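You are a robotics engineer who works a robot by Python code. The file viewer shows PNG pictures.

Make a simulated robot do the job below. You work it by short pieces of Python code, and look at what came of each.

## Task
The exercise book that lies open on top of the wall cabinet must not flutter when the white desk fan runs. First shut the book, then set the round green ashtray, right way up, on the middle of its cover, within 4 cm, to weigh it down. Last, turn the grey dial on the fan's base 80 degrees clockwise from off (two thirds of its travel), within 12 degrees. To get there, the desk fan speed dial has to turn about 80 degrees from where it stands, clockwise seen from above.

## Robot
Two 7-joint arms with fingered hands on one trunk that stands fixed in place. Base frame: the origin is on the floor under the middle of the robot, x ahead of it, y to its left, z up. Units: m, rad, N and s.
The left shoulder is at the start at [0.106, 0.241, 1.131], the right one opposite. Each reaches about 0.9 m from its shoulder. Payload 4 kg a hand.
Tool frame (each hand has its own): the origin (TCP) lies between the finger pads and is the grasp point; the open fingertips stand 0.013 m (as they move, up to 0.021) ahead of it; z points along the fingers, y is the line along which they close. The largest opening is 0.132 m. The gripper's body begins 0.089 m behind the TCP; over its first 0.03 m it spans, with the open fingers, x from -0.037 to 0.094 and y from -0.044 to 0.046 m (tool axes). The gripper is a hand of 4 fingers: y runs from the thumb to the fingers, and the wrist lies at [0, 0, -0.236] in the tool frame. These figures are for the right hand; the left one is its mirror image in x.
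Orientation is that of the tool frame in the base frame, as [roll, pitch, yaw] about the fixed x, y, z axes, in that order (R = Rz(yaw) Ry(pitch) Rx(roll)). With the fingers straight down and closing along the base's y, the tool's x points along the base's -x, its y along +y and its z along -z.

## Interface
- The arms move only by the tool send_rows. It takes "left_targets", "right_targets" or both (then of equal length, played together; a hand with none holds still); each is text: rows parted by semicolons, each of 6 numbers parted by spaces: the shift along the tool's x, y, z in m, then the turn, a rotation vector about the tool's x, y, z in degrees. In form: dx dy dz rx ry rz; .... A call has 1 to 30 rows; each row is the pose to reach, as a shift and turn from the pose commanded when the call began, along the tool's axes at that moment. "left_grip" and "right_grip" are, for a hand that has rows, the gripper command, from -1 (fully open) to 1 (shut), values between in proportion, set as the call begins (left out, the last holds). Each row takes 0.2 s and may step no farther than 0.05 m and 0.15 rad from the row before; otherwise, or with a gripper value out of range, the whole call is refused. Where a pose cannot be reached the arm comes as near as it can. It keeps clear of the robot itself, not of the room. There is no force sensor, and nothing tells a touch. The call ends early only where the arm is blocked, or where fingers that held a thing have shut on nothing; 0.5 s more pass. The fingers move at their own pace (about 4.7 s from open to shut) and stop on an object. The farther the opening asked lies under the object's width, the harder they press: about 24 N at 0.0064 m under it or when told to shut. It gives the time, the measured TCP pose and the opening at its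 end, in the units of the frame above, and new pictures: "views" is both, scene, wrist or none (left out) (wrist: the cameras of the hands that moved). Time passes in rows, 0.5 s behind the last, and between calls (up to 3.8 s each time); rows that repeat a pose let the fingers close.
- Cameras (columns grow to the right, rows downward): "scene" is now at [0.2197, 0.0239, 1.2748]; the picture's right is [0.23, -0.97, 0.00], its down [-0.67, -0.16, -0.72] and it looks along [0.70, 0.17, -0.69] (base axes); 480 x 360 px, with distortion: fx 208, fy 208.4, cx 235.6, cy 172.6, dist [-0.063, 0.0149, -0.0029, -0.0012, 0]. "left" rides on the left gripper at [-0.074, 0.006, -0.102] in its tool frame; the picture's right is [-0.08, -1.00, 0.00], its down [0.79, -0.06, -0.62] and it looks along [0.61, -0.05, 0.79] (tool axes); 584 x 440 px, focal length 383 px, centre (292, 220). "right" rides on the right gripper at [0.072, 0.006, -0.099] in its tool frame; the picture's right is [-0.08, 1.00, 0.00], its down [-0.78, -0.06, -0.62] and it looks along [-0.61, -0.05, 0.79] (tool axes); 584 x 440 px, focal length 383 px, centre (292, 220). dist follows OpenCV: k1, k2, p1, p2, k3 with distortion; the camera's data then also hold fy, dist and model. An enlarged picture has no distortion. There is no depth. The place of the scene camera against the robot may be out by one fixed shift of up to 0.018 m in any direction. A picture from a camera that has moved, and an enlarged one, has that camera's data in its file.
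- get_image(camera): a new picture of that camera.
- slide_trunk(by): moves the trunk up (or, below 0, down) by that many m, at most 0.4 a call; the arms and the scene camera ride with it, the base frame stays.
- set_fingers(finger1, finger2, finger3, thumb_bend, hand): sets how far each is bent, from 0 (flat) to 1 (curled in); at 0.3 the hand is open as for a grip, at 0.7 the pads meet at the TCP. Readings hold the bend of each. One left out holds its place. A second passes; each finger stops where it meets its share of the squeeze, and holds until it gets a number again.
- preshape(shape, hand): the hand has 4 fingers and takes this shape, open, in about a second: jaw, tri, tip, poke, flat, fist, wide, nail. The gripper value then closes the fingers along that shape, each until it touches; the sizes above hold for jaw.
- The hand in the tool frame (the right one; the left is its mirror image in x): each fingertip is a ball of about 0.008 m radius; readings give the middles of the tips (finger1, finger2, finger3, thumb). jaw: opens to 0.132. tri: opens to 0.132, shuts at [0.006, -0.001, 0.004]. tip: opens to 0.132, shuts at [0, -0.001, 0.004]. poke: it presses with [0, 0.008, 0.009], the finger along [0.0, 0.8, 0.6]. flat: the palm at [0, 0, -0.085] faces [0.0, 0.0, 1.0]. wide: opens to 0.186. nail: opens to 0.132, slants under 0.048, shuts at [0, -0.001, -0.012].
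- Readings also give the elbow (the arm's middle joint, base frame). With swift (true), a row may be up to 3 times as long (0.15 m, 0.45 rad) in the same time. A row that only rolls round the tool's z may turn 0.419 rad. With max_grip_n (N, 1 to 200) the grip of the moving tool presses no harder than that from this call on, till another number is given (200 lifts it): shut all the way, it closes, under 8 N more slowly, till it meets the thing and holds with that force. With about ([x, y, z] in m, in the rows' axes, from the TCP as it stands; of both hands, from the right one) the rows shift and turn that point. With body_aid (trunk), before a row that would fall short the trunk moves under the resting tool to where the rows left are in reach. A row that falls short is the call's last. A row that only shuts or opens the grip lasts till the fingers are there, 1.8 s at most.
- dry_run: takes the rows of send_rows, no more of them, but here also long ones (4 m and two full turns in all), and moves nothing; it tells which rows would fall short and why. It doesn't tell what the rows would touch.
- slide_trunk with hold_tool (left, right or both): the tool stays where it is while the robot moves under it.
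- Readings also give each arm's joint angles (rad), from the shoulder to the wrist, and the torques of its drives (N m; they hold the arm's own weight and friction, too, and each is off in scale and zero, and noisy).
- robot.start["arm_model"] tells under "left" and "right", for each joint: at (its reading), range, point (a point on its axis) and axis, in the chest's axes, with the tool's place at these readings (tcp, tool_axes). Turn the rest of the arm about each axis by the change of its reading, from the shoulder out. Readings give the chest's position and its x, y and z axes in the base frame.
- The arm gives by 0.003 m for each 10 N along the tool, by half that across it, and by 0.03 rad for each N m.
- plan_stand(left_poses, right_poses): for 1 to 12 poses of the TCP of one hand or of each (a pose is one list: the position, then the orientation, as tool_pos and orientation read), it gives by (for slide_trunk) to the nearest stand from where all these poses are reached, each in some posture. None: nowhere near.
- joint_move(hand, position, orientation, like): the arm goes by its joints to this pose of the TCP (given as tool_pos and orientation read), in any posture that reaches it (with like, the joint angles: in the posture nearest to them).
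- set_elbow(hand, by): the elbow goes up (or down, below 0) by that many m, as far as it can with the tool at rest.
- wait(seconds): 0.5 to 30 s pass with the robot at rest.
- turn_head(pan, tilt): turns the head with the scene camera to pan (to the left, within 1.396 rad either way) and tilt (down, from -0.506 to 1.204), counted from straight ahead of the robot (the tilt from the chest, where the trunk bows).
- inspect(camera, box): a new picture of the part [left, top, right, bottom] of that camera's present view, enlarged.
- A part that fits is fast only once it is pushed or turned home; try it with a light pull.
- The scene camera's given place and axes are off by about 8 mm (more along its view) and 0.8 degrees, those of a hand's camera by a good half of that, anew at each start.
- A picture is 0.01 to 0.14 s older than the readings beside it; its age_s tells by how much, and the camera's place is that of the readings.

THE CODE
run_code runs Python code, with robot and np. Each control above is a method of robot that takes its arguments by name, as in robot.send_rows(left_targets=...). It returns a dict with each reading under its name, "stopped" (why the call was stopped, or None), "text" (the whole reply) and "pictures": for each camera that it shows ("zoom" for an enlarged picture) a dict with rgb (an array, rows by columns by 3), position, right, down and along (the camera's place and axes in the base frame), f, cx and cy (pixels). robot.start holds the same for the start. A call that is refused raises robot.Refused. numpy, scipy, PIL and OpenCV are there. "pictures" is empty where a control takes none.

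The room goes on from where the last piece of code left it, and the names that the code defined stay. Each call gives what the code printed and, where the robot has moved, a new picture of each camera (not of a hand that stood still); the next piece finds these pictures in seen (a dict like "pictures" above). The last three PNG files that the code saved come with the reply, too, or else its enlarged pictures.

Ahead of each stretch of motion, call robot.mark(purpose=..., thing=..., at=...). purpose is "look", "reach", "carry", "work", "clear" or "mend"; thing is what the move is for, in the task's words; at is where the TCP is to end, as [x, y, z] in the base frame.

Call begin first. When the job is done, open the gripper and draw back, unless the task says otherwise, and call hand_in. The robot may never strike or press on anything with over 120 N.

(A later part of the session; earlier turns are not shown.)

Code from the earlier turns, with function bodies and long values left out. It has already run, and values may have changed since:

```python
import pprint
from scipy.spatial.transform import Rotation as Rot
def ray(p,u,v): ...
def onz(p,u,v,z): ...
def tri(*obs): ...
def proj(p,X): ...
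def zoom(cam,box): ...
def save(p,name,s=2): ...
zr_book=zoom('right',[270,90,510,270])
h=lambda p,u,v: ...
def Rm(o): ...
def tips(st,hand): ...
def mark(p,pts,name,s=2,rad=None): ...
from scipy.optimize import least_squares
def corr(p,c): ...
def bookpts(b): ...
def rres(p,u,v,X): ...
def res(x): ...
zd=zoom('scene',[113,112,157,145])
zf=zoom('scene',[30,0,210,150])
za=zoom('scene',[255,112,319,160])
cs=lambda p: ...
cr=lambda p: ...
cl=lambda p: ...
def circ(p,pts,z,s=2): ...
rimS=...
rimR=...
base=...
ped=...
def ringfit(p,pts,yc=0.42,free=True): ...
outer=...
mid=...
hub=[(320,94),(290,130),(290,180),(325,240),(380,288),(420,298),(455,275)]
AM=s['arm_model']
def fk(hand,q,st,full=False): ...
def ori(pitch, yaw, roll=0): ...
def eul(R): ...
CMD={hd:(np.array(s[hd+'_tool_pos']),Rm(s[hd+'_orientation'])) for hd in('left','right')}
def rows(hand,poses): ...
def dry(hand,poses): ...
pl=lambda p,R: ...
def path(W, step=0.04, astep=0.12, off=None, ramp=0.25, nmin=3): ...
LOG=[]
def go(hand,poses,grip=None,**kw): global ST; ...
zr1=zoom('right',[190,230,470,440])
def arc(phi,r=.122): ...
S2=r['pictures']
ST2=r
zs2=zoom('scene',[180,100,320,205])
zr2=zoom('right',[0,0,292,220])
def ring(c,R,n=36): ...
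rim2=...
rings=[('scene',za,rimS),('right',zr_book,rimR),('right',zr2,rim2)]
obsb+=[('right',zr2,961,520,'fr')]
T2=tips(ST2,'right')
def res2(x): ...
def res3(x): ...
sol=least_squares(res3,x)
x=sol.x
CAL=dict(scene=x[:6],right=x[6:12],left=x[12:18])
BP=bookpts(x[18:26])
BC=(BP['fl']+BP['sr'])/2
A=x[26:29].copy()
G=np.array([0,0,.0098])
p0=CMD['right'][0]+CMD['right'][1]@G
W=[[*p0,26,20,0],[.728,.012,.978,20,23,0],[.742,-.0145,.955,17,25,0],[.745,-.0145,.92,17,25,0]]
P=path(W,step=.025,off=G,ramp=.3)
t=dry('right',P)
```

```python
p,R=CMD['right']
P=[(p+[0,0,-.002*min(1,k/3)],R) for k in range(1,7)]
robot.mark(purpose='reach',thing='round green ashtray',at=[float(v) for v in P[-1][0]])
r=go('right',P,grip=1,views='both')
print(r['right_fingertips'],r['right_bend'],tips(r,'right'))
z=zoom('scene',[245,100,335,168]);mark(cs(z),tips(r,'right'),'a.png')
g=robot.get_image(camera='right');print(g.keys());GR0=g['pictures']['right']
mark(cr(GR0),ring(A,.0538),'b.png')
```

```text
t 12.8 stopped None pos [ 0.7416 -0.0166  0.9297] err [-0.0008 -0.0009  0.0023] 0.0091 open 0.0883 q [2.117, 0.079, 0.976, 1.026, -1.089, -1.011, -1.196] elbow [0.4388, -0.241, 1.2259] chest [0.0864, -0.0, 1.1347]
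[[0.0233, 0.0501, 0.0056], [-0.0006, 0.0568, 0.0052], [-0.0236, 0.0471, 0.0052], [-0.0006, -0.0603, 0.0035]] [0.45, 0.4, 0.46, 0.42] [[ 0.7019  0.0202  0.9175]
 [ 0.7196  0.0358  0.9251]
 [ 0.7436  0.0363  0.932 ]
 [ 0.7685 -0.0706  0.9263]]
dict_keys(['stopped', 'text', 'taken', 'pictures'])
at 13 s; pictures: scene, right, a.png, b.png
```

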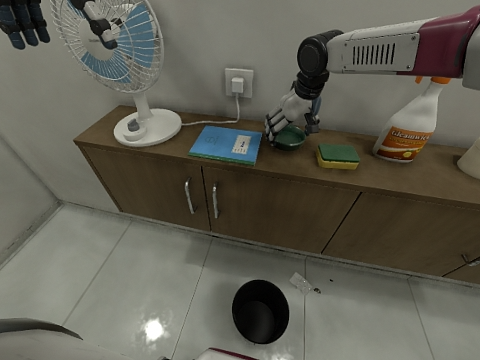

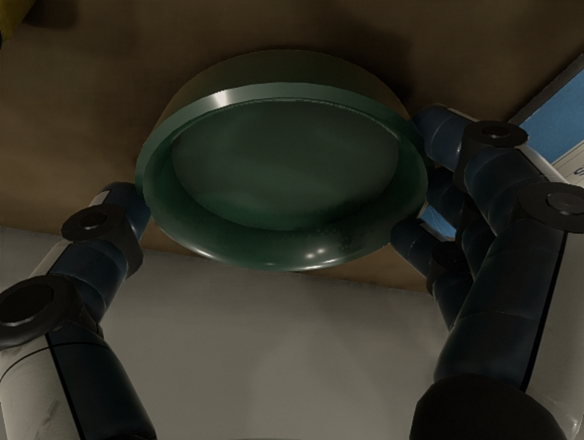

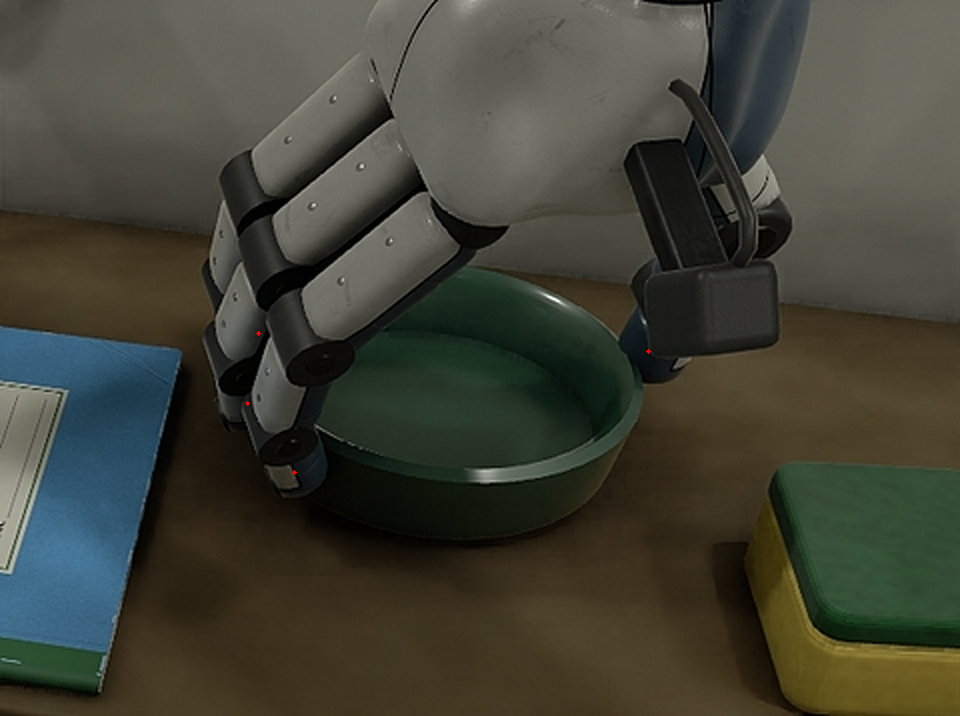

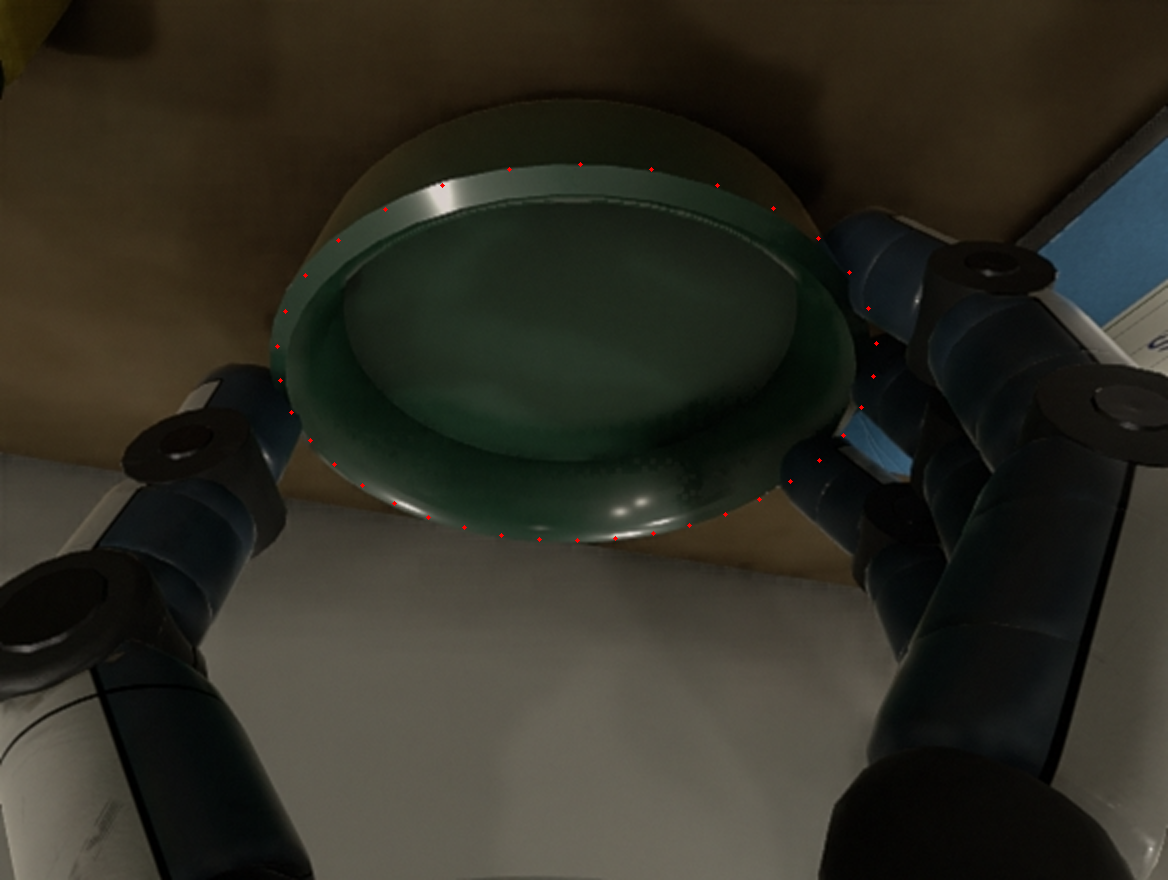

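```python
pg,Rg=np.array(r['right_tool_pos']),Rm(r['right_orientation'])
AOFF=Rg.T@(np.array([A[0],A[1],.901])-pg)   # middle of the ashtray's foot in the tool frame
p,R=CMD['right']
P=[(p+[-.0,0,dz],R) for dz in(.004,.011,.018,.022)]
robot.mark(purpose='carry',thing='round green ashtray',at=[.69,.147,.935])
r=go('right',P,views='both')
print(r['right_fingertips'],r['right_bend'])
pn,Rn=np.array(r['right_tool_pos']),Rm(r['right_orientation'])
RG=[Rg.T@(q-pg) for q in ring(A,.0538)]
z=zoom('scene',[245,95,335,163]);mark(cs(z),[pn+Rn@q for q in RG],'a.png')
mark(cr(r['pictures']['right']),[pn+Rn@q for q in RG],'b.png')
```

```text
t 14.1 stopped None pos [ 0.744  -0.0178  0.9518] err [ 0.0016 -0.0021  0.0024] 0.0056 open 0.0881 q [2.147, 0.072, 0.984, 1.007, -1.065, -1.052, -1.211] elbow [0.437, -0.2385, 1.2348] chest [0.0871, 0.0001, 1.1346]
[[0.0233, 0.0501, 0.0056], [-0.0006, 0.0568, 0.0052], [-0.0236, 0.0471, 0.0052], [-0.0006, -0.0603, 0.0035]] [0.45, 0.4, 0.46, 0.42]
at 14 s; pictures: scene, right, a.png, b.png
```

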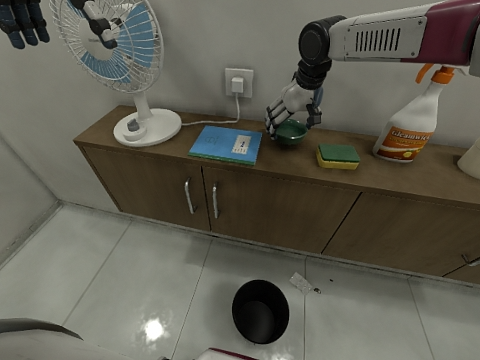

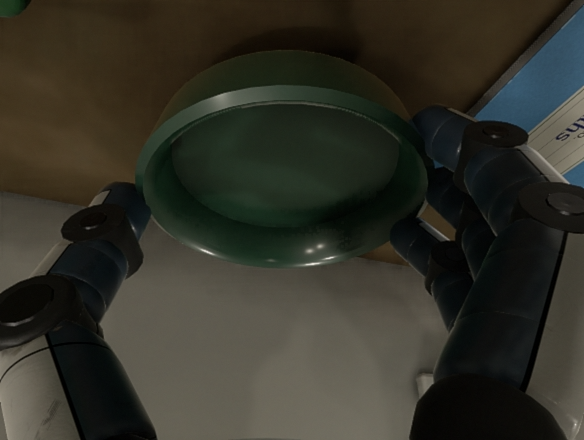

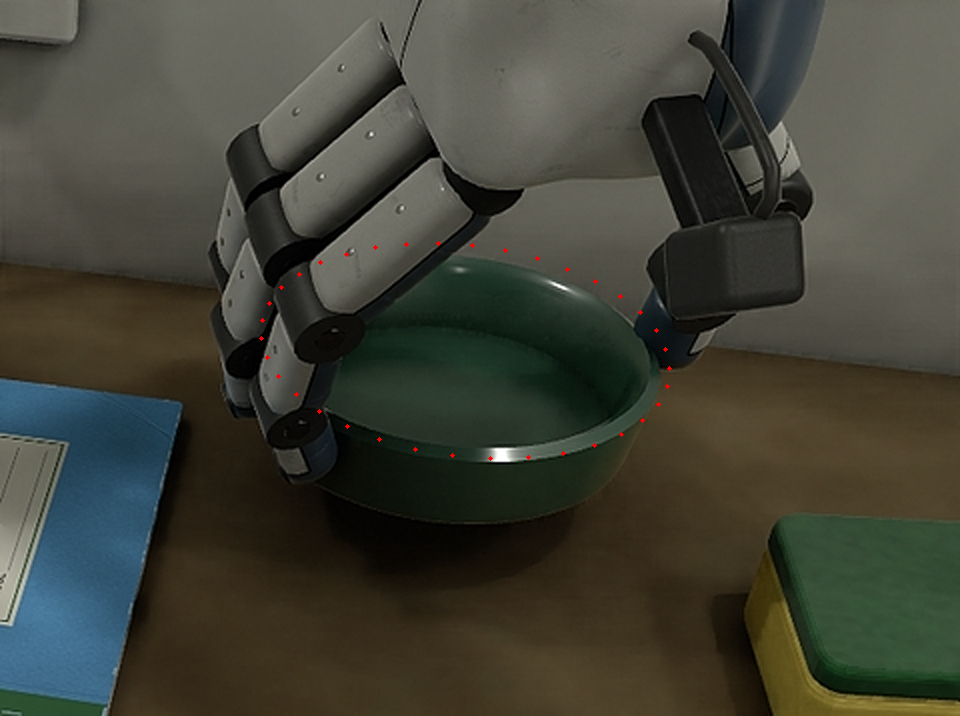

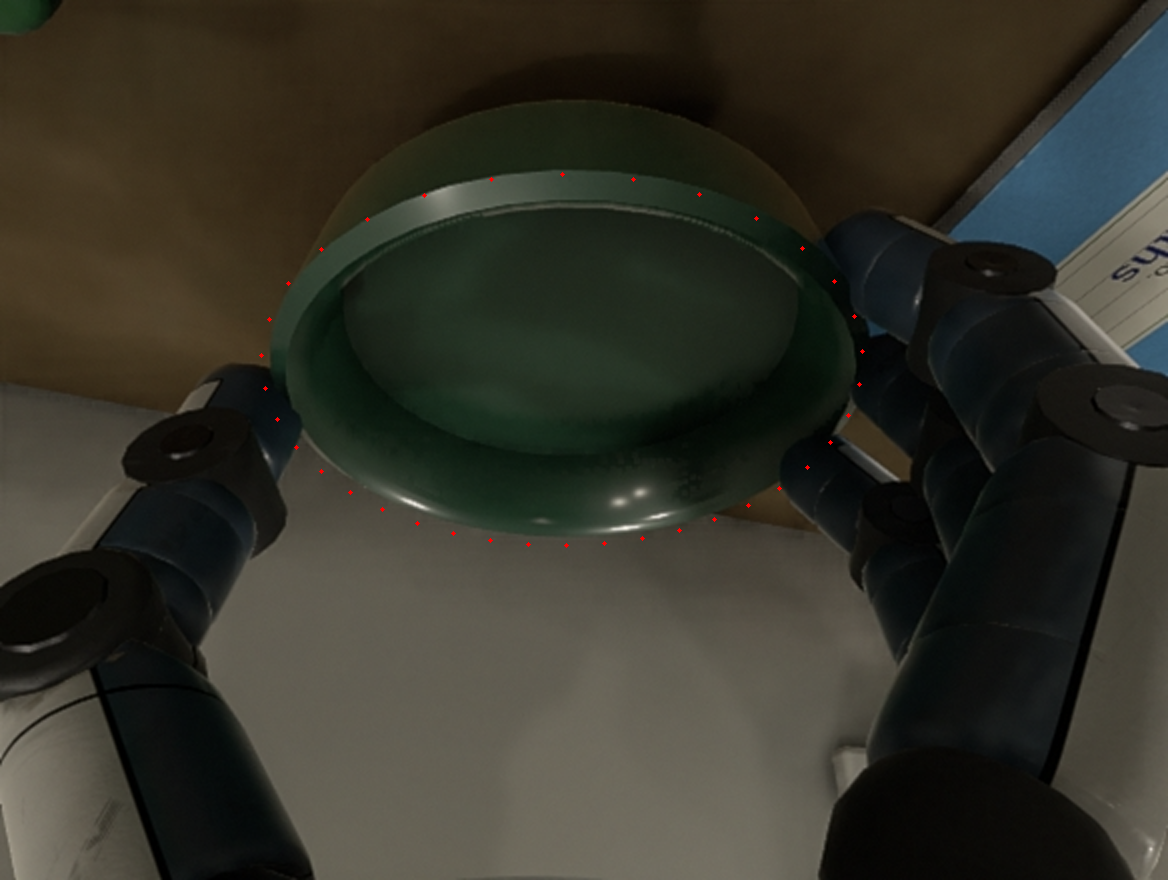

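```python
p0=CMD['right'][0]+CMD['right'][1]@AOFF
W=[[*p0,17,25,0],[.716,.045,.932,18.5,30,0],[.697,.12,.928,19,36,0],[.693,.149,.916,19,38,0]]
P=path(W,step=.028,off=AOFF,ramp=.25)[:-1]
R=ori(19,38)
P+=[(np.array([.693,.149,z])-R@AOFF,R) for z in(.913,.9085,.9055)]
t=dry('right',P);print(len(P),t)
if 'every row' in t:
    robot.mark(purpose='carry',thing='round green ashtray',at=[float(v) for v in P[-1][0]])
    r=go('right',P,views='both')
    print(r['right_fingertips'],r['right_joint torques'],LOG[-2]['right_joint torques'])
    pn,Rn=np.array(r['right_tool_pos']),Rm(r['right_orientation']);print(pn+Rn@AOFF)
    z=zoom('scene',[180,100,280,175]);mark(cs(z),ring([.693,.149,.934],.0538),'a.png')
    mark(cr(r['pictures']['right']),[pn+Rn@q for q in RG],'b.png')
```

```text
11 every row is in reach
right fingertips at the last pose, as now bent (base frame): [[0.642, 0.173, 0.922], [0.655, 0.192, 0.929], [0.678, 0.197, 0.937], [0.726, 0.099, 0.931]]
t 16.6 stopped None pos [0.6882 0.1474 0.9363] err [-0.0012  0.0012  0.0022] 0.0032 open 0.0881 q [2.086, -0.22, 1.065, 0.874, -1.082, -1.037, -1.246] elbow [0.4239, -0.1404, 1.2097] chest [0.087, 0.0001, 1.1343]
[[0.0233, 0.0501, 0.0056], [-0.0006, 0.0568, 0.0052], [-0.0236, 0.0471, 0.0052], [-0.0006, -0.0603, 0.0035]] [16.5, 3.34, 3.18, -2.84, 0.07, 0.44, -0.01] [18.63, 0.17, 3.95, -3.27, 0.05, 0.5, 0.06]
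[0.6918 0.1502 0.9077]
at 17 s; pictures: scene, right, a.png, b.png
```

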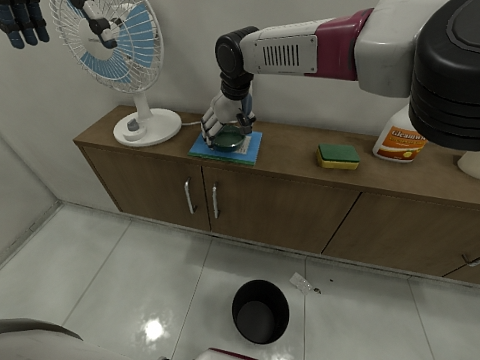

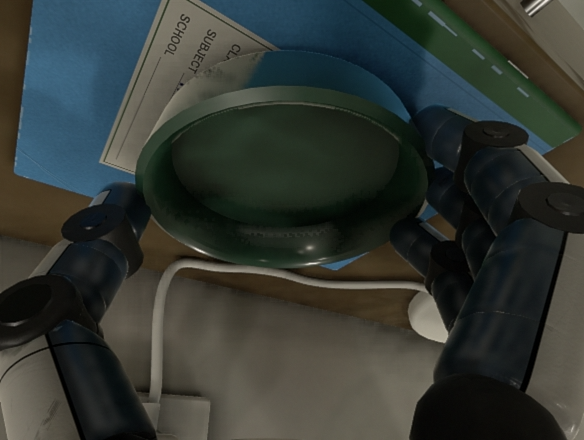

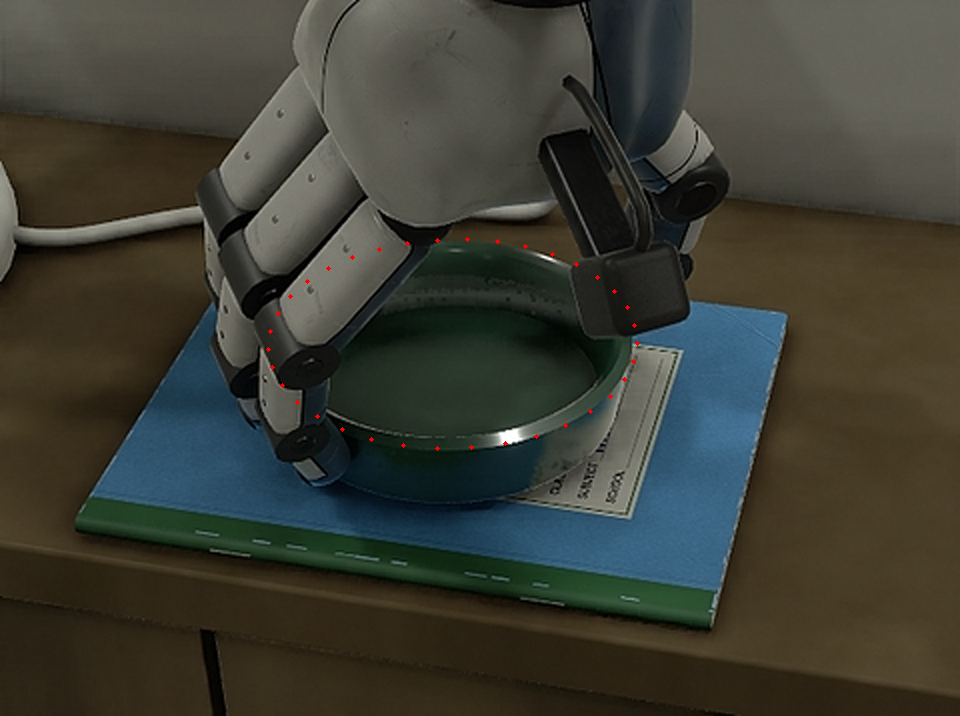

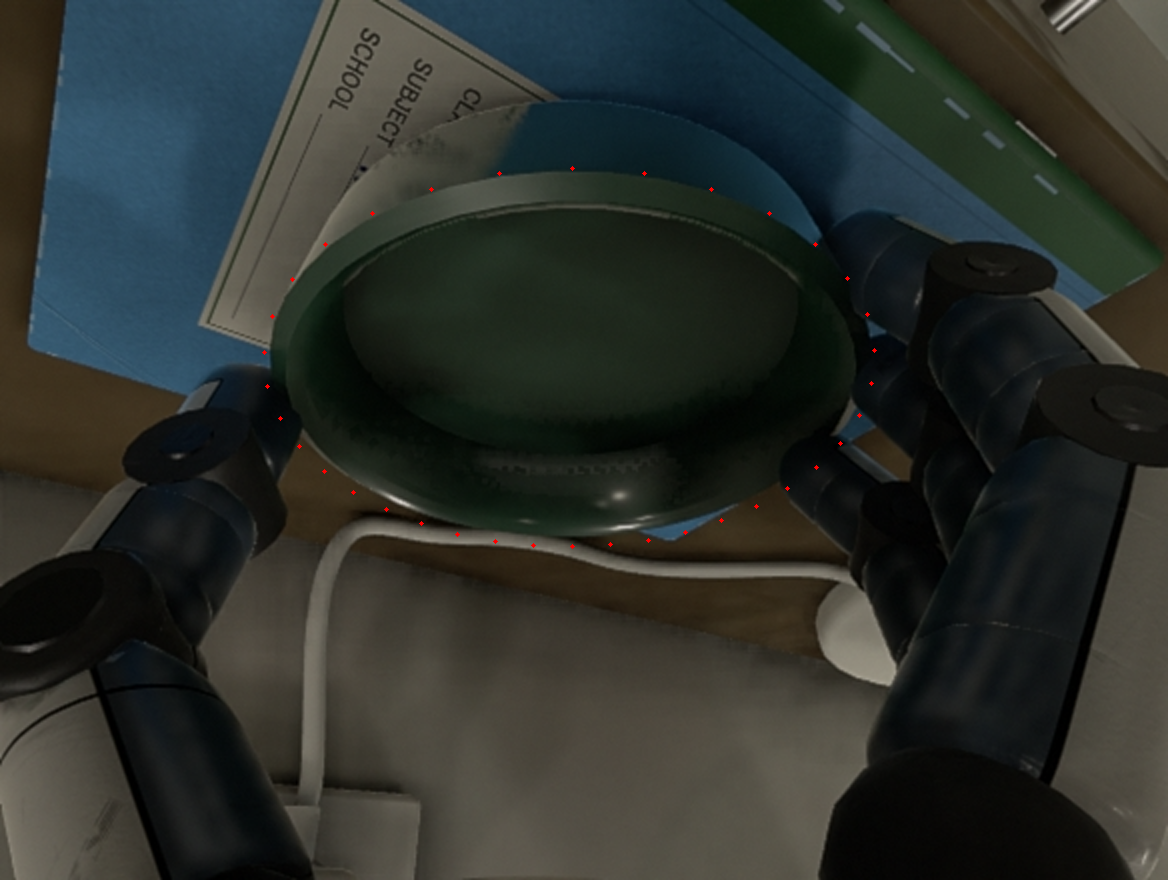

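```python
p,R=CMD['right']
r=go('right',[(p+[0,0,-.0018],R)])
p,R=CMD['right']
W=[[*p,19,38,0],[.68,.14,.985,21,37,0],[.62,.04,1.05,22,28,0],[.53,-.08,1.08,22,15,0]]
P=[(p,R)]*5+path(W,step=.04,ramp=.3)
t=dry('right',P);print(len(P),t)
if 'every row' in t:
    robot.mark(purpose='clear',thing='round green ashtray',at=[float(v) for v in P[-1][0]])
    r=go('right',P,grip=-1,views='both')
    zs3=zoom('scene',[180,100,280,175]);mark(cs(zs3),ring([.693,.149,.934],.0538)+[BP[k] for k in('fl','fr','sl','sr')],'a.png')
```

```text
t 16.9 stopped None pos [0.6883 0.1474 0.936 ] err [-0.0011  0.0012  0.0037] 0.0032 open 0.0881 q [2.086, -0.218, 1.066, 0.876, -1.08, -1.033, -1.246] elbow [0.4239, -0.1404, 1.2097] chest [0.087, -0.0, 1.1342]
18 every row is in reach
right fingertips at the last pose, as now bent (base frame): [[0.498, -0.037, 1.067], [0.516, -0.025, 1.075], [0.54, -0.029, 1.084], [0.546, -0.138, 1.078]]
t 22.0 stopped None pos [ 0.5281 -0.0802  1.0815] err [-0.0019 -0.0002  0.0015] 0.0053 open 0.1318 q [2.726, 0.49, 1.014, 2.028, -1.183, -1.045, -0.51] elbow [0.3061, -0.3802, 1.3773] chest [0.0855, -0.0001, 1.1351]
at 22 s; pictures: scene, right, a.png
```

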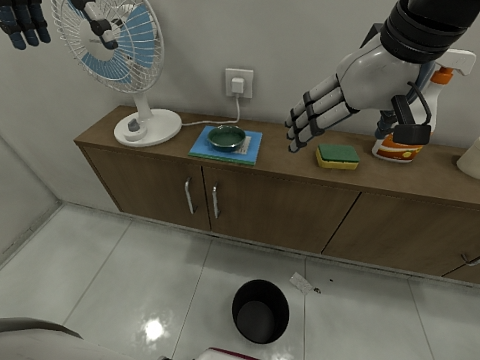

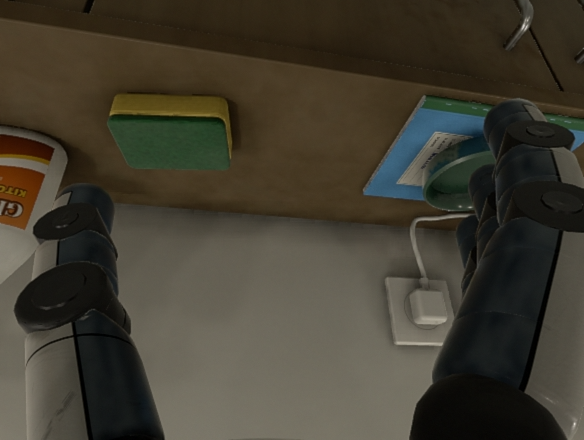

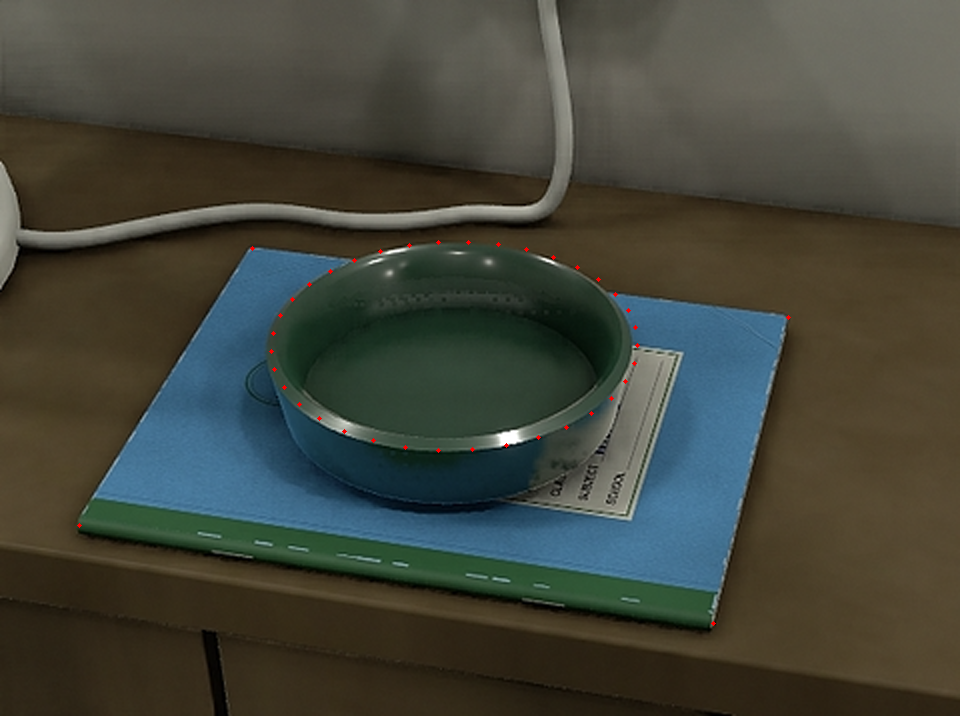

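```python
for z in(.908,.912): print('base',z,circ(cs(zf),base,z))
for z in(.93,.935,.94): print('ped',z,circ(cs(zd),ped,z),circ(cs(zd),[(352,405),(390,423),(440,426),(510,412),(565,380),(588,345)],z))
for n,q in(('outer',outer),('mid',mid),('hub',hub)): print(n,ringfit(cs(zf),q,free=False))
for u,v in((580,545),(648,560),(612,560),(580,455)):
    o,d=ray(cs(zf),u/2,v/2);print('stem',o+d*(.42-o[1])/d[1])
lo,hi=np.array(AM['left']['range']).T
def ik(p,R,q0,w=.01):
    def f(q):
        P,T=fk('left',q,ST);return np.r_[P-p,.3*Rot.from_matrix(T.T@R).as_rotvec(),w*(q-q0)*np.array([1,1,1,.3,.3,.3,.3])]
    return least_squares(f,np.clip(q0,lo+.06,hi-.06),bounds=(lo+.05,hi-.05)).x
# hand points (left, tool frame) with radii
HP=[([-.083,.006,-.111],.019),([-.06,.006,-.118],.012),([.052,0,-.13],.018),([0,0,-.115],.05),([0,0,-.17],.045),([0,0,-.236],.06)]
for fx in(-.023,0,.023):
    for yy,zz in(((.103,-.013),(.09,-.04),(.06,-.07)) if fx else ((.074,.005),(.073,-.045),(.035,.005))): HP.append(([fx,yy,zz],.011))
HP+=[([0,-.076,.004],.011),([0,-.075,-.045],.012)]
def guard_d(X):
    rr=np.hypot(X[1]-.42,X[2]-1.164);prof=np.array([[.643,0],[.643,.04],[.645,.06],[.647,.085],[.651,.1],[.657,.113],[.666,.124],[.677,.131],[.688,.134],[.71,.125],[.73,.1]])
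    pr=np.array([np.interp(np.linspace(0,10,100),np.arange(11),prof[:,i]) for i in(0,1)]).T
    return np.min(np.linalg.norm(pr-[X[0],rr],axis=1))
def clear(p,R): return min(guard_d(p+R@np.array(a))-b for a,b in HP)
dial=np.array([.659,.42,.947]);TIP=np.array([0,-.001,.0045])
for pit in(55,60,65,70): print(pit,[round(clear(dial-ori(pit,y)@TIP,ori(pit,y)),3) for y in(55,48,40,20,0,-20,-32,-40)])
q0=np.array(ST['left_joint angles']);print(q0)
for seed in([2.3,.1,-.3,2.,-.6,1.1,.5],[2.2,.5,-.7,2.,-.6,1.1,.5],[1.8,.7,-1.1,2.,-.6,1.3,.5],[.4,.2,0,2.,0,-1.1,.5]):
    R=ori(65,45);pp=dial-R@[0,0,.075]+[0,0,.01];q=ik(pp,R,np.array(seed));qp=q.copy()
    print('pre',q,fk('left',q,ST,True)[2][3],np.linalg.norm(fk('left',q,ST)[0]-pp))
    for y in(45,25,5,-15,-40):
        R=ori(65,y);q=ik(dial-R@TIP,R,q);print('  ',y,q,fk('left',q,ST,True)[2][3])
    for a in np.linspace(0,1,9):
        P_,T_=fk('left',q0+(qp-q0)*a,ST);print('     ',P_,round(clear(P_,T_),3))
```

```text
base 0.908 [0.7314 0.4251 0.1071 0.0018]
base 0.912 [0.7256 0.4205 0.1059 0.0017]
ped 0.93 [0.668  0.4279 0.0348 0.0005] [0.6694 0.4292 0.0162 0.0001]
ped 0.935 [0.6613 0.4217 0.0343 0.0005] [0.6627 0.423  0.0159 0.0001]
ped 0.94 [0.6546 0.4155 0.0338 0.0005] [0.656  0.4168 0.0157 0.0001]
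outer (array([0.687 , 1.1655, 0.1323, 0.    , 0.    ]), np.float64(0.0008505653008010078))
mid (array([0.6482, 1.1666, 0.085 , 0.    , 0.    ]), np.float64(0.0020203741546454953))
hub (array([0.6438, 1.1654, 0.0395, 0.    , 0.    ]), np.float64(0.0007292270583407835))
stem [0.6961 0.42   0.9692]
stem [0.7577 0.42   0.9257]
stem [0.7208 0.42   0.9454]
stem [0.7238 0.42   1.0162]
55 [np.float64(0.002), np.float64(0.006), np.float64(0.01), np.float64(0.015), np.float64(0.016), np.float64(0.011), np.float64(0.005), np.float64(0.001)]
60 [np.float64(0.011), np.float64(0.015), np.float64(0.019), np.float64(0.027), np.float64(0.028), np.float64(0.022), np.float64(0.016), np.float64(0.012)]
65 [np.float64(0.019), np.float64(0.024), np.float64(0.029), np.float64(0.038), np.float64(0.039), np.float64(0.034), np.float64(0.027), np.float64(0.022)]
70 [np.float64(0.028), np.float64(0.034), np.float64(0.039), np.float64(0.049), np.float64(0.051), np.float64(0.045), np.float64(0.038), np.float64(0.032)]
[ 2.948 -0.272 -0.719  1.506  0.466 -1.489  0.904]
pre [ 2.697  -0.0214  0.0542  2.1888  0.977   0.9671  1.2943] [0.3396 0.2321 1.383 ] 0.00019382223931339195
   45 [ 2.5323  0.0539 -0.0372  2.0016  0.8586  0.919   1.3038] [0.3775 0.2608 1.3408]
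   25 [ 2.5819  0.1709 -0.1709  2.1238  0.2246  0.9126  1.5149] [0.3627 0.3046 1.3505]
   5 [ 2.6049  0.2941 -0.3336  2.1002 -0.4196  0.9173  1.7038] [0.3486 0.3501 1.3487]
   -15 [ 2.5815  0.3916 -0.4576  1.9361 -1.0273  0.9741  1.9457] [0.3432 0.3845 1.3343]
   -40 [ 2.4555  0.479  -0.5024  1.5754 -1.5876  1.2066  2.2144] [0.3553 0.4123 1.2945]
      [0.5188 0.3541 1.1952] 0.05
      [0.5717 0.3572 1.143 ] 0.002
      [0.6151 0.3563 1.0978] -0.009
      [0.6468 0.3548 1.0599] -0.011
      [0.6653 0.355  1.0291] -0.011
      [0.67   0.3577 1.0058] -0.01
      [0.6613 0.3624 0.9905] -0.004
      [0.6408 0.3678 0.9843] 0.03
      [0.611  0.3721 0.9886] 0.061
pre [2.6845 0.1117 0.1348 2.189  0.9629 1.0847 1.2003] [0.3416 0.2753 1.3789] 0.0003195717030635613
   45 [2.5317 0.1715 0.0477 2.0016 0.8445 1.0139 1.2029] [0.3745 0.2983 1.3378]
   25 [ 2.5981  0.2876 -0.0989  2.1238  0.256   0.9427  1.3617] [0.3531 0.3413 1.3479]
   5 [ 2.6426  0.4082 -0.2681  2.1002 -0.388   0.8669  1.5525] [0.3316 0.3848 1.3469]
   -15 [ 2.6335  0.4954 -0.3924  1.9361 -1.0556  0.8685  1.8681] [0.3225 0.4145 1.3342]
   -40 [ 2.5011  0.5577 -0.4306  1.5754 -1.6778  1.1121  2.2208] [0.3381 0.4335 1.2962]
      [0.5188 0.3541 1.1952] 0.05
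      [0.5744 0.359  1.1394] -0.001
      [0.6198 0.3584 1.0916] -0.004
      [0.6527 0.3566 1.0522] -0.009
      [0.6714 0.3561 1.0212] -0.008
      [0.6755 0.3582 0.9985] -0.007
      [0.6655 0.3625 0.9848] -0.005
      [0.643  0.3677 0.9811] 0.029
      [0.611  0.3722 0.9885] 0.061
pre [2.6815 0.1294 0.1455 2.1889 0.9595 1.1005 1.1886] [0.3419 0.281  1.3778] 0.0004775245313985996
   45 [2.5309 0.1872 0.0592 2.0016 0.8418 1.0265 1.1898] [0.374  0.3032 1.337 ]
   25 [ 2.5997  0.3036 -0.0891  2.1238  0.2598  0.9471  1.3411] [0.3517 0.3463 1.3472]
   5 [ 2.6473  0.4241 -0.2592  2.1002 -0.3828  0.8603  1.531 ] [0.3292 0.3895 1.3463]
   -15 [ 2.6404  0.5102 -0.3835  1.9361 -1.0589  0.8536  1.857 ] [0.3195 0.4186 1.3337]
   -40 [ 2.507   0.5687 -0.4207  1.5754 -1.6906  1.0991  2.2224] [0.3357 0.4364 1.2962]
      [0.5188 0.3541 1.1952] 0.05
      [0.5747 0.3592 1.1389] -0.002
      [0.6204 0.3588 1.0906] -0.004
      [0.6534 0.3568 1.051 ] -0.01
      [0.6722 0.3563 1.0199] -0.008
      [0.6762 0.3583 0.9973] -0.007
      [0.666  0.3625 0.9838] -0.006
      [0.6433 0.3677 0.9805] 0.029
      [0.611  0.3723 0.9884] 0.061
pre [ 2.2262  0.8462  0.9034  2.1873 -2.4965 -1.7534 -2.5564] [0.3351 0.4822 1.2181] 0.0006255126534042794
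   45 [ 2.1568  0.8758  0.8413  2.0013 -2.6039 -1.5626 -2.5965] [0.3335 0.4902 1.1976]
   25 [ 2.4073  1.0081  0.5367  2.1198 -2.8123 -1.1793 -2.672 ] [0.2799 0.5231 1.2235]
   5 [ 2.669   1.1553  0.3278  2.0813 -2.8123 -0.6942 -2.952 ] [0.221  0.5511 1.2263]
   -15 [ 2.8579  1.0268  0.0565  1.913  -2.8123 -0.1348 -2.952 ] [0.2175 0.5339 1.2734]
   -40 [ 2.699   0.9147  0.086   1.517  -2.8123  0.5679 -2.952 ] [0.2584 0.5114 1.2794]
      [0.5188 0.3541 1.1952] 0.05
      [0.4579 0.3776 1.1104] 0.057
      [0.4106 0.4041 1.0611] 0.018
      [0.394  0.4331 1.0271] 0.024
      [0.4105 0.4543 0.9928] 0.053
      [0.4525 0.456  0.9575] 0.091
      [0.5083 0.4348 0.9344] 0.097
      [0.5655 0.4006 0.941 ] 0.085
      [0.6111 0.3716 0.9882] 0.061
at 22 s; pictures: none, as the robot has not moved
```

```python
CMD['left']=(np.array(ST['left_tool_pos']),Rm(ST['left_orientation']));p0=CMD['left'][0];print(p0)
R45=ori(65,45);pre=dial-R45@[0,0,.085]+[0,0,.008]
tail=[(dial-ori(65,y)@TIP,ori(65,y)) for y in(45,20,-10,-40)]
for mids in ([[.52,.39,1.09,5,0,0],[.54,.39,1.02,30,20,0]],
             [[.52,.37,1.08,5,0,0],[.54,.37,1.01,30,25,0]],
             [[.52,.42,1.09,10,0,0],[.54,.42,1.02,35,20,0]],
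             [[.53,.36,1.1,15,5,0],[.56,.36,1.03,40,20,0]],
             [[.53,.35,1.08,10,0,0],[.56,.35,1.01,40,10,0]],
             [[.53,.40,1.08,15,10,0],[.57,.40,1.0,45,25,0]]):
    P=path([[*p0,0,0,0]]+mids+[[*pre,65,45,0]],step=.035,astep=.12)
    print(len(P),dry('left',P+tail).split('\n')[0])
```

```text
[0.5183 0.354  1.1946]
19 left hand would fall short: row 12, 13, 14, 15, 16, 17, 18, 19, 20, 21, 22, 23 (row 12: the arm would meet the robot's body; short by 0.004 m and 0.052 rad; another posture of the arm reaches the last pose; with body_aid the robot looks for a place from which the rows are in reach)
20 left hand would fall short: row 13, 14, 15, 16, 17, 18, 19, 20, 21, 22, 23 (row 13: the arm would meet the robot's body; short by 0.006 m and 0.087 rad; another posture of the arm reaches the last pose; with body_aid the robot looks for a place from which the rows are in reach)
19 left hand would fall short: row 13, 14, 15, 16, 17, 18, 19, 20, 21, 22 (row 13: the arm would meet the robot's body; short by 0.011 m and 0.105 rad; another posture of the arm reaches the last pose; with body_aid the robot looks for a place from which the rows are in reach)
17 left hand would fall short: row 4, 5, 6, 7, 8, 9, 10, 11, 12, 13, 14, 15, 16, 17, 18, 19, 20 (row 4: the arm would meet the robot's body; short by 0.028 m and 0.087 rad; another posture of the arm reaches the last pose; with body_aid the robot looks for a place from which the rows are in reach)
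20 left hand would fall short: row 8, 9, 10, 11, 12, 13, 14, 15, 16, 17, 18, 19, 20, 21, 22 (row 8: the arm would meet the robot's body; short by 0.006 m and 0.035 rad; another posture of the arm reaches the last pose; with body_aid the robot looks for a place from which the rows are in reach)
17 left hand would fall short: row 11, 12, 13, 14, 15, 16, 17, 18, 19 (row 11: the arm would meet the robot's body; short by 0.01 m and 0.105 rad; another posture of the arm reaches the last pose; with body_aid the robot looks for a place from which the rows are in reach)
at 22 s; pictures: scene
```

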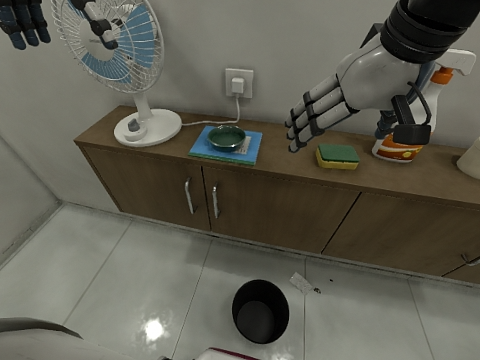

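```python
R45=ori(65,45);pre=dial-R45@[0,0,.075]+[0,0,.004];print(pre)
qpre=ik(pre,R45,np.array([2.68,.13,.15,2.19,.96,1.1,1.19]));print(qpre)
for e in([.48,.36,1.02,5,0,0],[.5,.36,1.0,10,0,0],[.47,.36,.99,8,0,0],[.5,.36,.98,15,5,0]):
    P=path([[*p0,0,0,0],[.5,.358,1.08,2,0,0],e],step=.04);print(e,len(P),dry('left',P).split('\n')[0])
    q=q0.copy()
    for p,R in P:q=ik(p,R,q)
    print(q,fk('left',q,ST,True)[2][3])
    for a in np.linspace(0,1,7):
        P_,T_=fk('left',q+(qpre-q)*a,ST);print('     ',P_,round(clear(P_,T_),3),round(min((P_+T_@np.array(a_))[2]-b for a_,b in HP),3))
```

```text
[0.6109 0.3719 0.9827]
[2.6644 0.1293 0.1471 2.1861 0.9525 1.1092 1.2005]
[0.48, 0.36, 1.02, 5, 0, 0] 6 every row is in reach
[ 2.8607 -0.3413 -0.6836  2.0549  0.7734 -0.9417  0.5659] [0.2831 0.1444 1.4095]
      [0.48 0.36 1.02] 0.073 1.004
      [0.5182 0.3756 0.9796] 0.051 0.957
      [0.5522 0.3829 0.952 ] 0.037 0.924
      [0.5803 0.384  0.9385] 0.033 0.909
      [0.6005 0.3811 0.9396] 0.037 0.912
      [0.6111 0.3765 0.9548] 0.049 0.933
      [0.6109 0.3719 0.9827] 0.066 0.956
[0.5, 0.36, 1.0, 10, 0, 0] 7 every row is in reach
[ 2.8232 -0.3301 -0.6682  2.081   0.9232 -0.845   0.4614] [0.2941 0.1477 1.4033]
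      [0.5  0.36 1.  ] 0.064 0.984
      [0.526  0.378  0.9641] 0.05 0.941
      [0.5508 0.3877 0.9404] 0.042 0.911
      [0.5735 0.3902 0.9302] 0.04 0.899
      [0.5925 0.3869 0.934 ] 0.043 0.905
      [0.6058 0.3801 0.9519] 0.052 0.929
      [0.6109 0.3719 0.9827] 0.066 0.956
[0.47, 0.36, 0.99, 8, 0, 0] 8 every row is in reach
[ 2.8458 -0.3329 -0.6675  2.1626  0.9132 -0.8216  0.4225] [0.2878 0.1468 1.4072]
      [0.47 0.36 0.99] 0.09 0.974
      [0.4991 0.3788 0.9565] 0.073 0.932
      [0.5287 0.3889 0.9349] 0.06 0.904
      [0.5572 0.3911 0.9264] 0.053 0.894
      [0.5823 0.3874 0.9318] 0.051 0.901
      [0.6011 0.3801 0.951 ] 0.056 0.927
      [0.6109 0.3719 0.9827] 0.066 0.956
[0.5, 0.36, 0.98, 15, 5, 0] 8 every row is in reach
[ 2.8171 -0.3334 -0.6447  2.1756  1.1175 -0.7255  0.3707] [0.2959 0.1461 1.4014]
      [0.5  0.36 0.98] 0.076 0.964
      [0.5138 0.3804 0.9485] 0.068 0.925
      [0.5314 0.3925 0.929 ] 0.063 0.899
      [0.5525 0.3963 0.9222] 0.059 0.889
      [0.575  0.3926 0.9289] 0.057 0.898
      [0.5958 0.3836 0.9492] 0.06 0.925
      [0.6109 0.3719 0.9827] 0.066 0.956
at 22 s; pictures: scene
```

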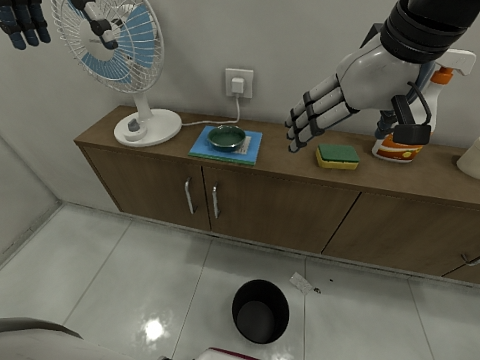

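```python
def cab(p,R):
    o=[]
    for a,b in HP:
        X=p+R@np.array(a);d1=np.hypot(max(0,.609-X[0]),max(0,X[2]-.915));d2=np.hypot(max(0,np.hypot(X[0]-.659,X[1]-.42)-.035),max(0,X[2]-.962));o.append(min(d1,d2)-b)
    return min(o)
for e in([.48,.36,1.05,3,0,0],[.49,.37,1.03,8,0,0],[.48,.38,1.07,0,0,0]):
    P=path([[*p0,0,0,0],[.5,.358,1.12,1,0,0],e],step=.04);print(e,len(P),dry('left',P).split('\n')[0])
    q=q0.copy()
    for p,R in P:q=ik(p,R,q)
    for tg in([.565,.35,1.02,55,35],[.57,.345,1.0,55,40],[.58,.345,1.0,60,45],[.56,.35,.99,50,35],[.585,.35,1.0,65,45]):
        qq=ik(np.array(tg[:3]),ori(*tg[3:]),np.array([2.68,.2,.2,2.19,.96,1.1,1.19]))
        T=[fk('left',q+(qq-q)*a,ST) for a in np.linspace(0,1,13)]
        print('  ',tg,qq,'fan %.3f cab %.3f zmin %.3f'%(min(clear(*t) for t in T),min(cab(*t) for t in T),min(t[0][2] for t in T)))
```

```text
[0.48, 0.36, 1.05, 3, 0, 0] 5 left hand would fall short: row 3, 4, 5 (row 3: the arm would meet the robot's body; short by 0.034 m and 0.017 rad; another posture of the arm reaches the last pose; with body_aid the robot looks for a place from which the rows are in reach)
   [0.565, 0.35, 1.02, 55, 35] [2.9171 0.4475 0.2517 2.381  0.9648 1.0676 0.8342] fan 0.045 cab 0.026 zmin 0.957
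   [0.57, 0.345, 1.0, 55, 40] [2.8564 0.2354 0.2024 2.3302 1.0317 0.982  1.0194] fan 0.039 cab 0.022 zmin 0.957
   [0.58, 0.345, 1.0, 60, 45] [2.773  0.188  0.2506 2.2759 1.08   1.1154 1.088 ] fan 0.029 cab 0.015 zmin 0.953
   [0.56, 0.35, 0.99, 50, 35] [2.9114 0.2752 0.1243 2.3661 0.9565 0.8383 0.9665] fan 0.049 cab 0.027 zmin 0.957
   [0.585, 0.35, 1.0, 65, 45] [2.7206 0.1717 0.2467 2.2769 1.0097 1.2113 1.1628] fan 0.029 cab 0.006 zmin 0.947
[0.49, 0.37, 1.03, 8, 0, 0] 6 left hand would fall short: row 2, 3, 4, 5, 6 (row 2: the arm would meet the robot's body; short by 0.004 m and 0.0 rad; another posture of the arm reaches the last pose; with body_aid the robot looks for a place from which the rows are in reach)
   [0.565, 0.35, 1.02, 55, 35] [2.9171 0.4475 0.2517 2.381  0.9648 1.0676 0.8342] fan 0.055 cab 0.023 zmin 0.948
   [0.57, 0.345, 1.0, 55, 40] [2.8564 0.2354 0.2024 2.3302 1.0317 0.982  1.0194] fan 0.048 cab 0.016 zmin 0.950
   [0.58, 0.345, 1.0, 60, 45] [2.773  0.188  0.2506 2.2759 1.08   1.1154 1.088 ] fan 0.039 cab 0.006 zmin 0.946
   [0.56, 0.35, 0.99, 50, 35] [2.9114 0.2752 0.1243 2.3661 0.9565 0.8383 0.9665] fan 0.057 cab 0.025 zmin 0.950
   [0.585, 0.35, 1.0, 65, 45] [2.7206 0.1717 0.2467 2.2769 1.0097 1.2113 1.1628] fan 0.040 cab -0.002 zmin 0.941
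[0.48, 0.38, 1.07, 0, 0, 0] 5 left hand would fall short: row 2, 3 (row 2: the arm would meet the robot's body; short by 0.004 m and 0.0 rad; another posture of the arm reaches the last pose; with body_aid the robot looks for a place from which the rows are in reach)
   [0.565, 0.35, 1.02, 55, 35] [2.9171 0.4475 0.2517 2.381  0.9648 1.0676 0.8342] fan 0.032 cab 0.028 zmin 0.961
   [0.57, 0.345, 1.0, 55, 40] [2.8564 0.2354 0.2024 2.3302 1.0317 0.982  1.0194] fan 0.026 cab 0.027 zmin 0.961
   [0.58, 0.345, 1.0, 60, 45] [2.773  0.188  0.2506 2.2759 1.08   1.1154 1.088 ] fan 0.015 cab 0.021 zmin 0.957
   [0.56, 0.35, 0.99, 50, 35] [2.9114 0.2752 0.1243 2.3661 0.9565 0.8383 0.9665] fan 0.037 cab 0.028 zmin 0.960
   [0.585, 0.35, 1.0, 65, 45] [2.7206 0.1717 0.2467 2.2769 1.0097 1.2113 1.1628] fan 0.015 cab 0.012 zmin 0.950
at 22 s; pictures: scene
```

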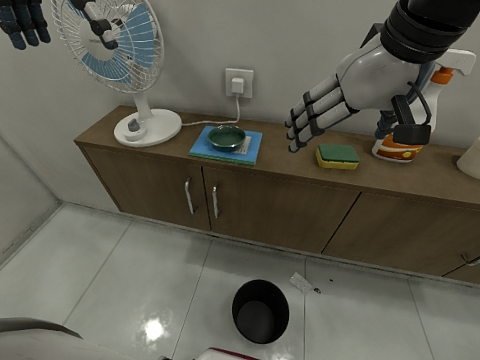

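```python
P=path([[*p0,0,0,0],[.513,.378,1.11,1,0,0],[.49,.385,1.03,5,0,0]],step=.04);t=dry('left',P);print(len(P),t)
if 'every row' in t:
    robot.mark(purpose='reach',thing="grey dial on the fan's base",at=[float(v) for v in P[-1][0]])
    r=go('left',P)
    q=np.array(r['left_joint angles'])
    for tg in([.565,.35,1.01,53,35],[.57,.345,1.0,55,40],[.56,.35,.99,50,35],[.565,.345,.995,52,38]):
        qq=ik(np.array(tg[:3]),ori(*tg[3:]),np.array([2.68,.2,.2,2.19,.96,1.1,1.19]))
        T=[fk('left',q+(qq-q)*a,ST) for a in np.linspace(0,1,13)]
        print('  ',tg,qq,'fan %.3f cab %.3f zmin %.3f'%(min(clear(*t) for t in T),min(cab(*t) for t in T),min(t[0][2] for t in T)))
```

```text
6 every row is in reach
left fingertips at the last pose, as now bent (base frame): [[0.514, 0.459, 1.028], [0.491, 0.459, 1.026], [0.468, 0.459, 1.024], [0.491, 0.309, 1.027]]
t 23.6 stopped None pos [0.4889 0.385  1.0311] err [-0.0011  0.      0.0011] 0.0035 open 0.1319 q [2.908, -0.197, -0.63, 1.974, 0.592, -0.909, 0.681] elbow [0.275, 0.1941, 1.4272] chest [0.0862, -0.0, 1.1358]
   [0.565, 0.35, 1.01, 53, 35] [2.9171 0.3977 0.2118 2.3709 0.9737 0.9907 0.8639] fan 0.039 cab 0.032 zmin 0.963
   [0.57, 0.345, 1.0, 55, 40] [2.856  0.2353 0.2025 2.3325 1.0293 0.9838 1.0232] fan 0.033 cab 0.028 zmin 0.962
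   [0.56, 0.35, 0.99, 50, 35] [2.9109 0.2752 0.1242 2.3685 0.9533 0.8402 0.9707] fan 0.042 cab 0.030 zmin 0.960
   [0.565, 0.345, 0.995, 52, 38] [2.8836 0.2534 0.1751 2.3457 1.0191 0.9109 0.9857] fan 0.037 cab 0.029 zmin 0.962
at 24 s; pictures: scene, left
```

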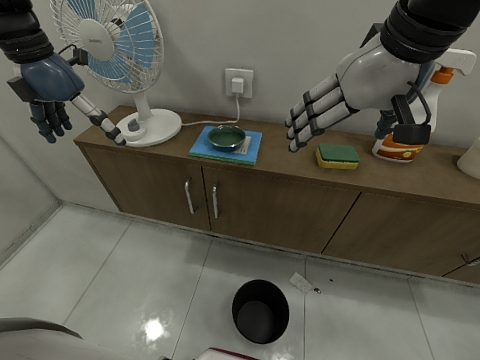

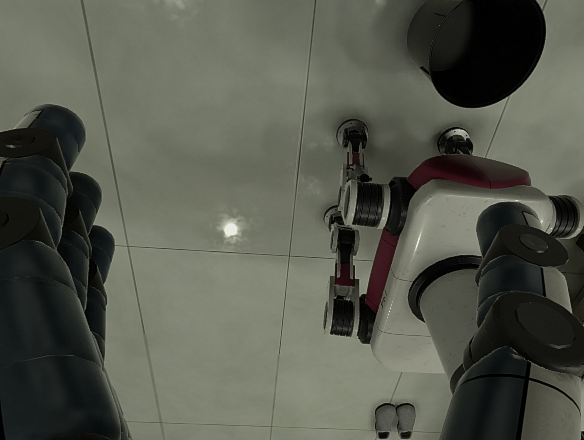

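```python
tg=[.56,.35,.99,50,35];qq=ik(np.array(tg[:3]),ori(*tg[3:]),np.array([2.68,.2,.2,2.19,.96,1.1,1.19]))
robot.mark(purpose='reach',thing="grey dial on the fan's base",at=tg[:3])
r=robot.joint_move(hand='left',position=tg[:3],orientation=[float(v) for v in eul(ori(*tg[3:]))],like=[float(v) for v in qq]);ST=r
print(r['text'])
CMD['left']=(np.array(tg[:3]),ori(*tg[3:]))
if not r['stopped']:
    r=robot.preshape(shape='tip',hand='left');ST=r
    print(r['left_fingertips'],r['left_bend'],r['left_opening'],r['left_tool_pos'])
```

```text
time: 26.3
left_tool_pos: [0.5605, 0.3501, 0.9901]
left_orientation: [-3.14, 0.874, -2.53]
left_opening: 0.1319
left_shape: jaw
left_bend: [0.3, 0.3, 0.3, 0.3]
left_fingertips: [[-0.0232, 0.0735, 0.0058], [0.0002, 0.0741, 0.0054], [0.0233, 0.074, 0.0053], [0.0005, -0.0769, 0.0042]]
left_joint angles: [2.911, 0.279, 0.126, 2.368, 0.951, 0.843, 0.97]
left_joint torques: [11.64, -2.34, 3.03, -3.5, -0.13, 0.9, -0.13]
left_elbow: [0.2758, 0.334, 1.4153]
right_tool_pos: [0.5293, -0.0809, 1.0803]
right_orientation: [3.142, 0.389, -2.878]
right_opening: 0.1318
right_shape: jaw
right_bend: [0.3, 0.3, 0.3, 0.28]
right_fingertips: [[0.023, 0.0737, 0.0048], [-0.0002, 0.0739, 0.0042], [-0.0228, 0.0737, 0.0048], [0.0004, -0.0754, 0.0041]]
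right_joint angles: [2.728, 0.49, 1.014, 2.028, -1.183, -1.045, -0.51]
right_joint torques: [10.58, -1.97, 3.24, -3.75, -0.09, 0.42, 0.08]
right_elbow: [0.3021, -0.3782, 1.3781]
trunk travel left (down, up): [-0.146, 0.205]
chest position: [0.086, 0.0002, 1.1356]
chest axes: [[0.9765, 0.0, -0.2156], [0.0, 1.0, 0.0], [0.2156, 0.0, 0.9765]]
head pan, tilt: [0.236, 0.766]
[[-0.0226, 0.1009, -0.0113], [0.0002, 0.0741, 0.0054], [0.0231, 0.1009, -0.0113], [0.0005, -0.0769, 0.0042]] [0.03, 0.3, 0.03, 0.28] 0.1319 [0.5607, 0.3502, 0.9899]
at 27 s; pictures: scene, left
```

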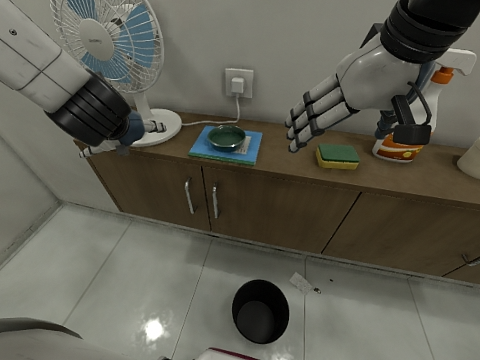

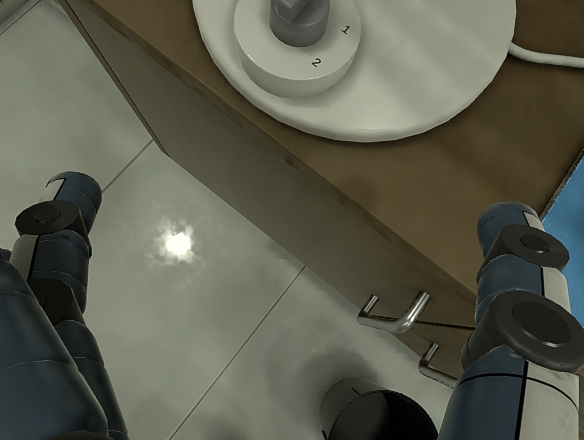

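```python
L4=seen['left'];ST4=ST
zl4=zoom('left',[215,0,385,128])
mark(cl(L4),tips(ST4,'left'),'b.png',rad=.008)
mark(cl(zl4),ring([.661,.421,.936],.0343)+ring([.661,.421,.936],.016),'a.png')
```

```text
at 27 s; pictures: b.png, a.png
```

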